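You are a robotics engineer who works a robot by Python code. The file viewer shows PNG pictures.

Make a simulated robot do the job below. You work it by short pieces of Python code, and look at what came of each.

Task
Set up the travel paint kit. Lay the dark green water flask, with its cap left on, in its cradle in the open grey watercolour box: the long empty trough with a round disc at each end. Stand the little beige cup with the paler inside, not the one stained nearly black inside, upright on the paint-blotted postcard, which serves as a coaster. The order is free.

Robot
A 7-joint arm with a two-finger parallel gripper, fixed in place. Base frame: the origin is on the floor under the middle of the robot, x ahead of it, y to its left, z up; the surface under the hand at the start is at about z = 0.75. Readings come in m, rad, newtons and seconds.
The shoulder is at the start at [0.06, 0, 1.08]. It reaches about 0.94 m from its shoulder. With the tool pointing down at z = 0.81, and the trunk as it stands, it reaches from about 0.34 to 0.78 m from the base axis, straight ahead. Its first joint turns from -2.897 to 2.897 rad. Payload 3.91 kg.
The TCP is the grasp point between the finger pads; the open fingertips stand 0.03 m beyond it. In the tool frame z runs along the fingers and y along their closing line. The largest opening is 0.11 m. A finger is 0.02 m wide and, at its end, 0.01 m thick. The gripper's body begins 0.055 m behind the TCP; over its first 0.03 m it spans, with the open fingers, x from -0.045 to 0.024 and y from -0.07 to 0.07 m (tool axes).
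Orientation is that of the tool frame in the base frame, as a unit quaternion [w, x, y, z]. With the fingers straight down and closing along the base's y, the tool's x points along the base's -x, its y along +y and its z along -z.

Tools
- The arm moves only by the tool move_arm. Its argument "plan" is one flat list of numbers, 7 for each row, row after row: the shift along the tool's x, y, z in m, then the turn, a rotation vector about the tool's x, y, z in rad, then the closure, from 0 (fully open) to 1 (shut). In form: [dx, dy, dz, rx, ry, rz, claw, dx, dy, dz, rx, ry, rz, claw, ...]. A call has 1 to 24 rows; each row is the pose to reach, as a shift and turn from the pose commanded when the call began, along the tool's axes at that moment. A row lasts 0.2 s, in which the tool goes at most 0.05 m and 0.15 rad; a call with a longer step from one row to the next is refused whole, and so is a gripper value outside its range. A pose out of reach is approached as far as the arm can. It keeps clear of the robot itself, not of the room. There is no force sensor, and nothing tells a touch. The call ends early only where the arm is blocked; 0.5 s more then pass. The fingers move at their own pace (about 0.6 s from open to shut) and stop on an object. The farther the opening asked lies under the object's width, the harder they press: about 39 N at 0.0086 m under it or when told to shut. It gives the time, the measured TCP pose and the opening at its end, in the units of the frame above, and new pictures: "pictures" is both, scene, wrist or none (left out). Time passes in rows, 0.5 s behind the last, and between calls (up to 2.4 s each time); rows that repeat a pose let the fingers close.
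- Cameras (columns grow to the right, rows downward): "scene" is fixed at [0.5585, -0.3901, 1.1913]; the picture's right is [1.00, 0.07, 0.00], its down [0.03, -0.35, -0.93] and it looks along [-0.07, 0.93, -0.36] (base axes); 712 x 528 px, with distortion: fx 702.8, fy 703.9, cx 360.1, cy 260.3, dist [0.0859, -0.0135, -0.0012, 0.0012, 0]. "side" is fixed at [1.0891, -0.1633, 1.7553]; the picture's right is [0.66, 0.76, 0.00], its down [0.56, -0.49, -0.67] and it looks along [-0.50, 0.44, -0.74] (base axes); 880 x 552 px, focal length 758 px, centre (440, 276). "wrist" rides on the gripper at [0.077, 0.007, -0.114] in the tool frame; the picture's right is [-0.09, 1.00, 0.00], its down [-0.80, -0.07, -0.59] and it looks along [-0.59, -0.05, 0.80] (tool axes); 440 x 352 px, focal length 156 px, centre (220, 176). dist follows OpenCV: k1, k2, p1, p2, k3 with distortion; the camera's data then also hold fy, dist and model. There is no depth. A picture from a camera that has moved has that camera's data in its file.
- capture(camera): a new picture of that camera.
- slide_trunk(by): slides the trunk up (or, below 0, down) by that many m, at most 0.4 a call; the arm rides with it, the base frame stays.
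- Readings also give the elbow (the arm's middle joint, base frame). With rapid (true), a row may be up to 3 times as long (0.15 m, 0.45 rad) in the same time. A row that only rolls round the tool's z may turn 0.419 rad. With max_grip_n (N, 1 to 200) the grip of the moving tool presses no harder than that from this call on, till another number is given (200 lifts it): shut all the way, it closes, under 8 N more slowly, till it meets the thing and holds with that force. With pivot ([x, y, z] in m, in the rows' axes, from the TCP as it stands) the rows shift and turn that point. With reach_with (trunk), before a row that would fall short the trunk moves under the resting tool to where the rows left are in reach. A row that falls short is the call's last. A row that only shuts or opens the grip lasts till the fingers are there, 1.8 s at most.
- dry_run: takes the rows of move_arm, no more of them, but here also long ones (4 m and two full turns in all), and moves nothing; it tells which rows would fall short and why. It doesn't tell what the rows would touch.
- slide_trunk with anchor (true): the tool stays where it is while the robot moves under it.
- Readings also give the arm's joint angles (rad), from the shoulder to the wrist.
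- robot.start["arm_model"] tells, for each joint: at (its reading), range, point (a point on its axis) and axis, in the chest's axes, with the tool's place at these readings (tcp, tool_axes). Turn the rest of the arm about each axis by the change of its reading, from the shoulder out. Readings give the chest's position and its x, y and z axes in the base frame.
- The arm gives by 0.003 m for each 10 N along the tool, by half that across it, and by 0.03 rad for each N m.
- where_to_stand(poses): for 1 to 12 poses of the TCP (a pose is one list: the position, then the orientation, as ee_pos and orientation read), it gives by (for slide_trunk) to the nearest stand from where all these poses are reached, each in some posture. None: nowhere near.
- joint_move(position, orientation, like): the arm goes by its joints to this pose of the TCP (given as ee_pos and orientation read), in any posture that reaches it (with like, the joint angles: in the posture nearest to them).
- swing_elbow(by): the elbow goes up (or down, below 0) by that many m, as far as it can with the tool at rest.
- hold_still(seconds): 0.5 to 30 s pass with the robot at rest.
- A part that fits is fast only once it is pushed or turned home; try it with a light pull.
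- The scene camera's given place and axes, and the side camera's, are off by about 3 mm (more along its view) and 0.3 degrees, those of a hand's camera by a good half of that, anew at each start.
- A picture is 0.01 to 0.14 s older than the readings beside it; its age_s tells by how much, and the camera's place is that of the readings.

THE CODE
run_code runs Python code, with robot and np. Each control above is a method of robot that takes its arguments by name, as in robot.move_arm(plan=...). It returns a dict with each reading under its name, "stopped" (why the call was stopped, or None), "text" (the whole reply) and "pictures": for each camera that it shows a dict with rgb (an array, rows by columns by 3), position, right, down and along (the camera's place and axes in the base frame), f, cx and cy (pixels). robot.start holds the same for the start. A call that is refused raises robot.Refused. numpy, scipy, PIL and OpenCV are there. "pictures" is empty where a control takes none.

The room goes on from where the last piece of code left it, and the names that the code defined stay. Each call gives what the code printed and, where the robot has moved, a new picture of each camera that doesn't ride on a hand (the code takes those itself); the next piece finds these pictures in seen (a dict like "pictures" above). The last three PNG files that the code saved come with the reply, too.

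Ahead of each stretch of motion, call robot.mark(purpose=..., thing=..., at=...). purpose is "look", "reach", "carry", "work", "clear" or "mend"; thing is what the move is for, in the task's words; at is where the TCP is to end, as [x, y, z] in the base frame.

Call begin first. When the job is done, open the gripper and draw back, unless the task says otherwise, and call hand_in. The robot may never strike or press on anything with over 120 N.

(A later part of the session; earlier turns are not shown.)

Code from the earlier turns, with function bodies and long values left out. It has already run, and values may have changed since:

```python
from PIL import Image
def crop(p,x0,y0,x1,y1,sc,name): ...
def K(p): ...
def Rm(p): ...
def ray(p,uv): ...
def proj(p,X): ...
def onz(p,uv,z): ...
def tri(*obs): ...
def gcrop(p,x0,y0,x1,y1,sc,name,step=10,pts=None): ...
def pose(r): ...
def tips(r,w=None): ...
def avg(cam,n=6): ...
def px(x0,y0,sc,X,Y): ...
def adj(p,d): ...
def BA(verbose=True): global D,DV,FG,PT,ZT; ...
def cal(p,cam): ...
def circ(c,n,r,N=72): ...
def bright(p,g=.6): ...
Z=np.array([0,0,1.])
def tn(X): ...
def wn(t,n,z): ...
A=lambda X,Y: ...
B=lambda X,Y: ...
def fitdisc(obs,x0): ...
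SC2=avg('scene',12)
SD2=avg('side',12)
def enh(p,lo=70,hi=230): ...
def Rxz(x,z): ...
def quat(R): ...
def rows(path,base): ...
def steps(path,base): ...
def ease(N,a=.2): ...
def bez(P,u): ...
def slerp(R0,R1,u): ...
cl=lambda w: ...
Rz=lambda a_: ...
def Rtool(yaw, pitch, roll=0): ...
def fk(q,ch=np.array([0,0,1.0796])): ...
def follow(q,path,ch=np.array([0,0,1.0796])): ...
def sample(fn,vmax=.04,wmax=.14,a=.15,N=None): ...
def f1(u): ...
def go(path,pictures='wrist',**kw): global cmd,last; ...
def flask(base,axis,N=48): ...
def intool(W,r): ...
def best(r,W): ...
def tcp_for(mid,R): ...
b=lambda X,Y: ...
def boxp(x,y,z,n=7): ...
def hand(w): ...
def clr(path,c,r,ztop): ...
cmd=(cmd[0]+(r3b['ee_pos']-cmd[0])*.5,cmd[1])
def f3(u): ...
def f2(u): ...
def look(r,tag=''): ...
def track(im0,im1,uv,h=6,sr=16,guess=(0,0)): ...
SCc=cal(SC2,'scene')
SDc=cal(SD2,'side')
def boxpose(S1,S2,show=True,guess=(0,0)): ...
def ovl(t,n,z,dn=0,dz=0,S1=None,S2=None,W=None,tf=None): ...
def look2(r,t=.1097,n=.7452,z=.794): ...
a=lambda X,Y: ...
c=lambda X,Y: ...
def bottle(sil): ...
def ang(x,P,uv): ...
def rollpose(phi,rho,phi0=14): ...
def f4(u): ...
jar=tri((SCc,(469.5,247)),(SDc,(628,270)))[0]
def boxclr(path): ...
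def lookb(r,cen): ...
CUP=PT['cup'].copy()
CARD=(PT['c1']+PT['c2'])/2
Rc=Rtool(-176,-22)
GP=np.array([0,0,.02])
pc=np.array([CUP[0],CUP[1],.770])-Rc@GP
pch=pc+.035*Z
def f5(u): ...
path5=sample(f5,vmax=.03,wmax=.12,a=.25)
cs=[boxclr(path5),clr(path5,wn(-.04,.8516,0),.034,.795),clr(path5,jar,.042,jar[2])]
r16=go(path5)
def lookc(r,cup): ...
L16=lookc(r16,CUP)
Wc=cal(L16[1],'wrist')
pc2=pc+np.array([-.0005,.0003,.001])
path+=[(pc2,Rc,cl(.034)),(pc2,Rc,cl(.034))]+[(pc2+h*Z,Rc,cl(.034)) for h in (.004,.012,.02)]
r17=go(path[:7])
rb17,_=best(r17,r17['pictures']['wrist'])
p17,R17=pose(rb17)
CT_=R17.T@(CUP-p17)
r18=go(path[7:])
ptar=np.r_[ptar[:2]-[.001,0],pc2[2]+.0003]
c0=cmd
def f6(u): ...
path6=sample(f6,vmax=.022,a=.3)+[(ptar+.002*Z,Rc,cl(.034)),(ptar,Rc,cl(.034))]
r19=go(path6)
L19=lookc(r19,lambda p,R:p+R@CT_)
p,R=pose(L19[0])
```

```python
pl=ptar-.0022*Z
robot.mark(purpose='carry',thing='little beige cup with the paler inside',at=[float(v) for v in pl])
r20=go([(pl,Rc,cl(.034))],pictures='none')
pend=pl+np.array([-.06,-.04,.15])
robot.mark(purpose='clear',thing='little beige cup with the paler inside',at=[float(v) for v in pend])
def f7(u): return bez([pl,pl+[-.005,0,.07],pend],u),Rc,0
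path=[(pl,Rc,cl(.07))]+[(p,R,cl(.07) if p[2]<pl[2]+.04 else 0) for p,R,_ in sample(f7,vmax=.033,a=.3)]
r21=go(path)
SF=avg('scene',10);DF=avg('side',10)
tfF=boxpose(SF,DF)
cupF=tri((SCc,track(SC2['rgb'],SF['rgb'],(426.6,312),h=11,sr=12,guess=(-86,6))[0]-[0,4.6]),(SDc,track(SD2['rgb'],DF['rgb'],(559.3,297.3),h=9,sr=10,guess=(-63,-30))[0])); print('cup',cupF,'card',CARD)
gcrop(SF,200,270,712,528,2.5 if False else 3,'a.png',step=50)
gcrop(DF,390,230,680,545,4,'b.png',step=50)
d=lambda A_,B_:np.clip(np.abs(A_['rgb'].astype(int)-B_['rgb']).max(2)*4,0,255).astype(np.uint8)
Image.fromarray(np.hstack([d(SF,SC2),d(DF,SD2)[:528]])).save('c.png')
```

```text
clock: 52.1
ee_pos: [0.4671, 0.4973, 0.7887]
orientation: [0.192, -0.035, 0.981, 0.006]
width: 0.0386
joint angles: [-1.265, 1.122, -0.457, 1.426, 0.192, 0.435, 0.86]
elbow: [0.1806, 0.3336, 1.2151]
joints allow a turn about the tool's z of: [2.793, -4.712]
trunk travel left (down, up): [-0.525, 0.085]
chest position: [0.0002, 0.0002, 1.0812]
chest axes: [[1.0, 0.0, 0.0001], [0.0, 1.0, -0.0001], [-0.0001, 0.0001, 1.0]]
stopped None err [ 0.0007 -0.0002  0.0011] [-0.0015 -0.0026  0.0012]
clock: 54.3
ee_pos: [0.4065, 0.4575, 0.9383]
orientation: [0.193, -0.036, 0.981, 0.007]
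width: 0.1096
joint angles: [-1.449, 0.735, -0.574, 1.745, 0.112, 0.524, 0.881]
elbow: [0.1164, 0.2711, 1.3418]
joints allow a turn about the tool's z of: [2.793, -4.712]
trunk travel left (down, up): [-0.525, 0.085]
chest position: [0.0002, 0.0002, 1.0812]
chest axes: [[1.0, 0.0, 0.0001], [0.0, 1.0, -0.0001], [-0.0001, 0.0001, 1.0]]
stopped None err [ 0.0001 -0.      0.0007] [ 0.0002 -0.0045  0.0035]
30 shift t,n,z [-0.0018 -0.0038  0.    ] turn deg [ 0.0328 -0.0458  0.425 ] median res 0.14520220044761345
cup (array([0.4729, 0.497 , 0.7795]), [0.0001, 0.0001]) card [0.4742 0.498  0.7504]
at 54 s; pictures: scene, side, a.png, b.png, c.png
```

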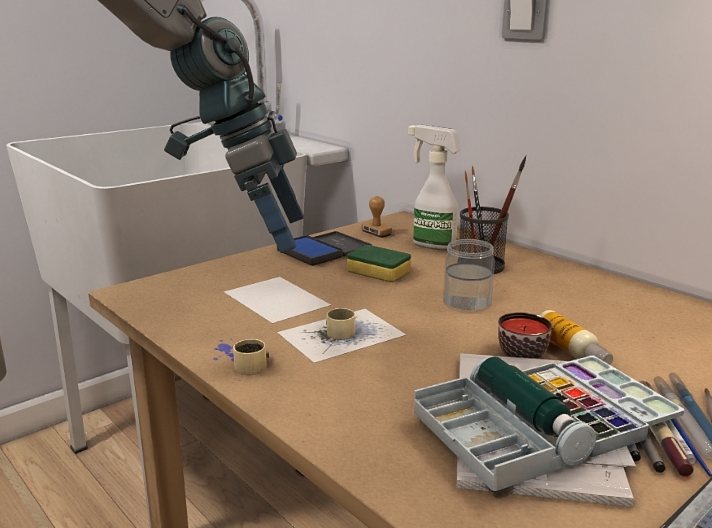

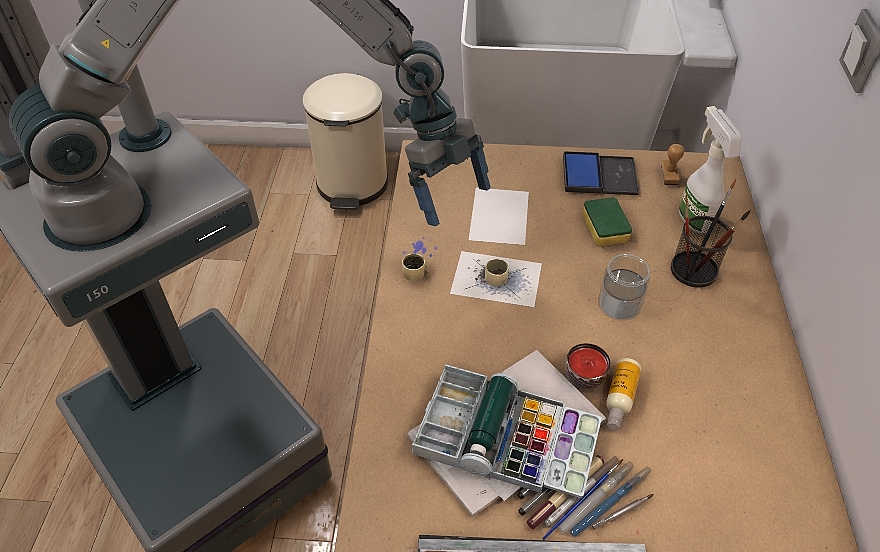

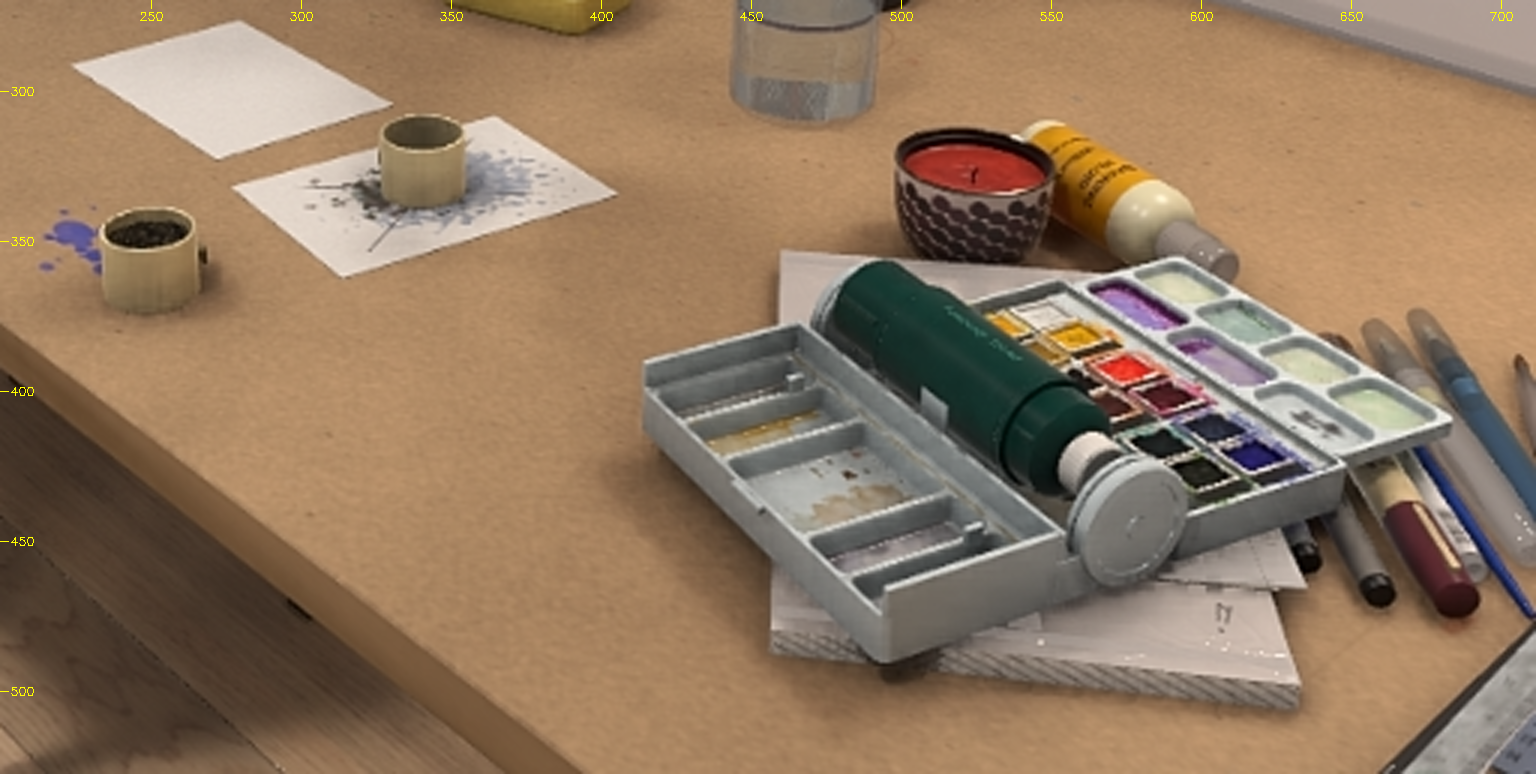

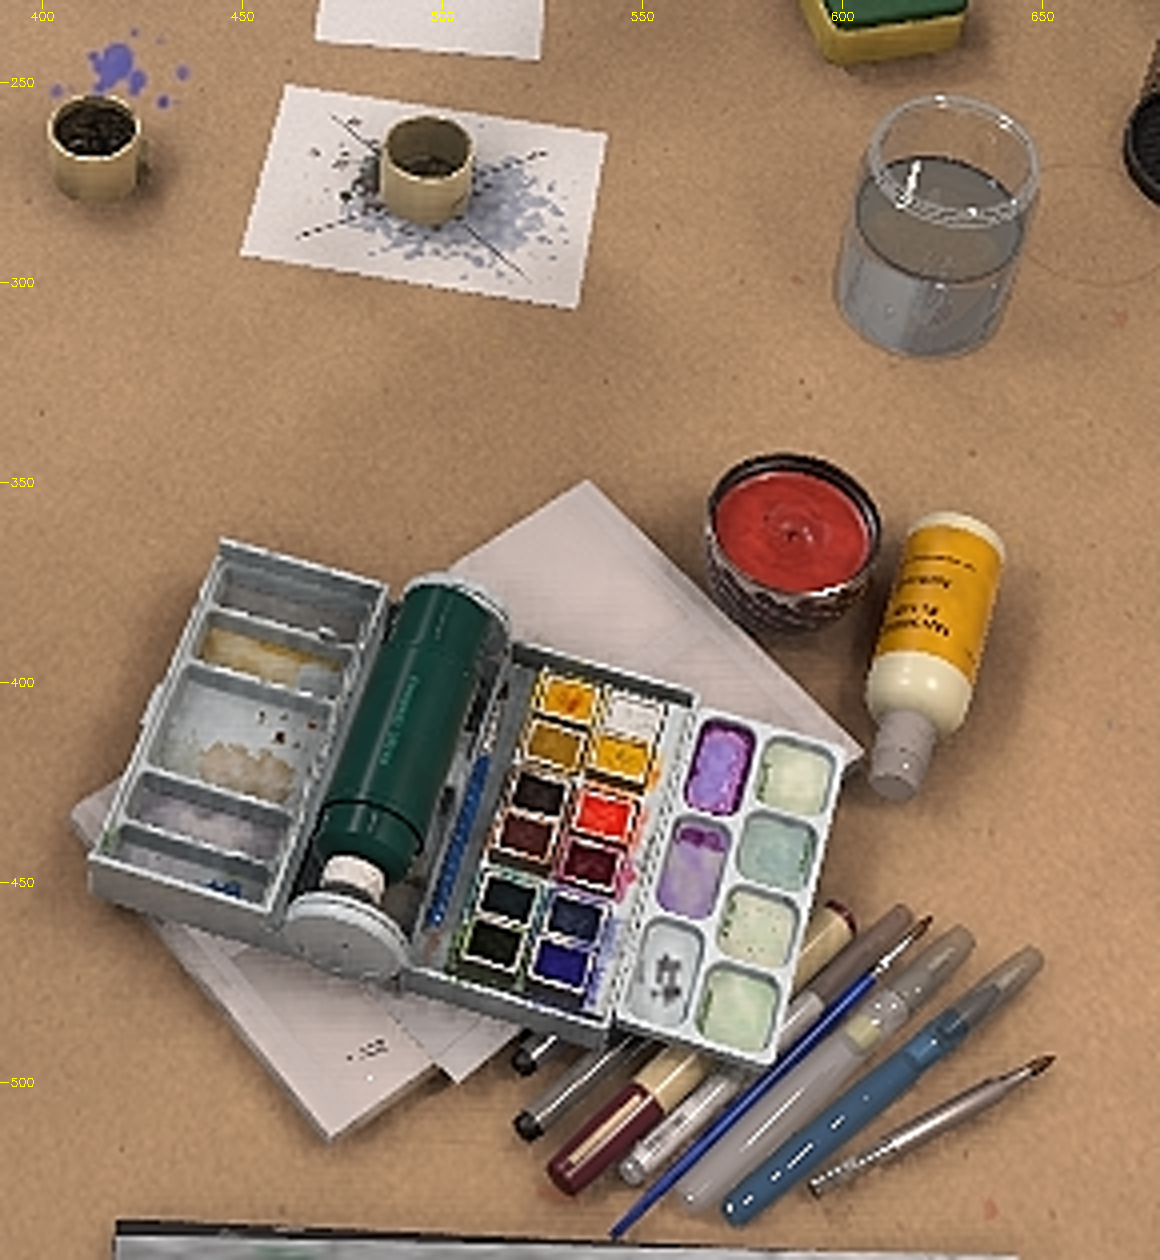

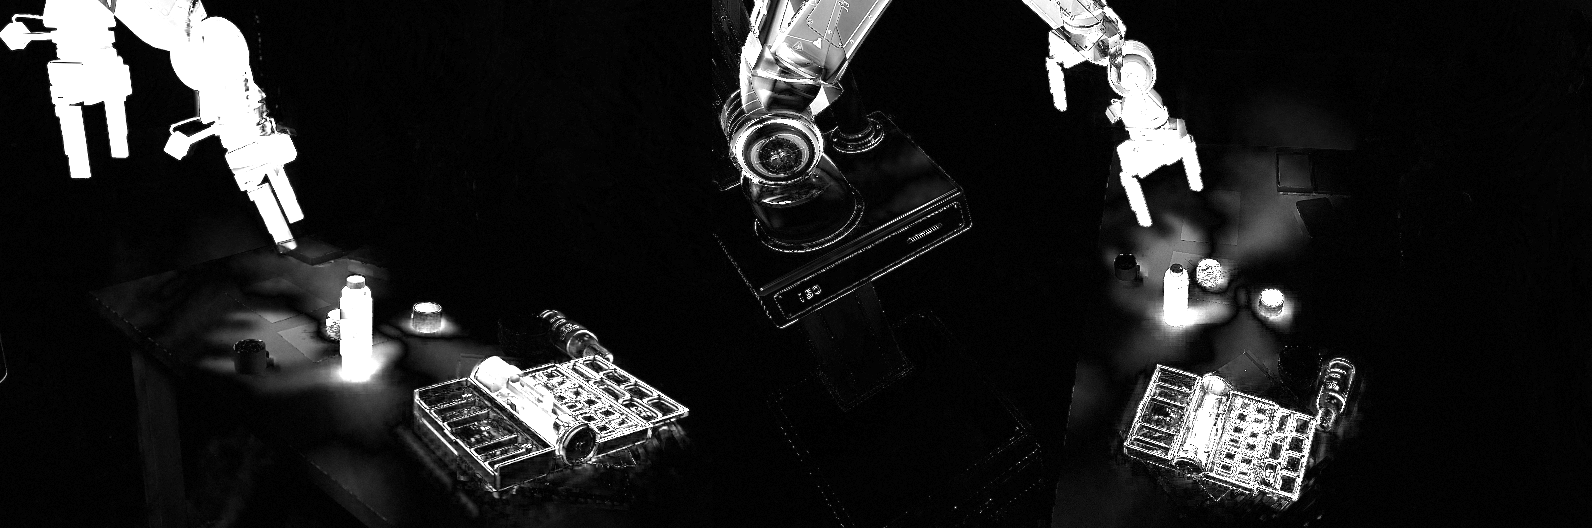

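Request:
hand_in()

```text
Handed in.
```

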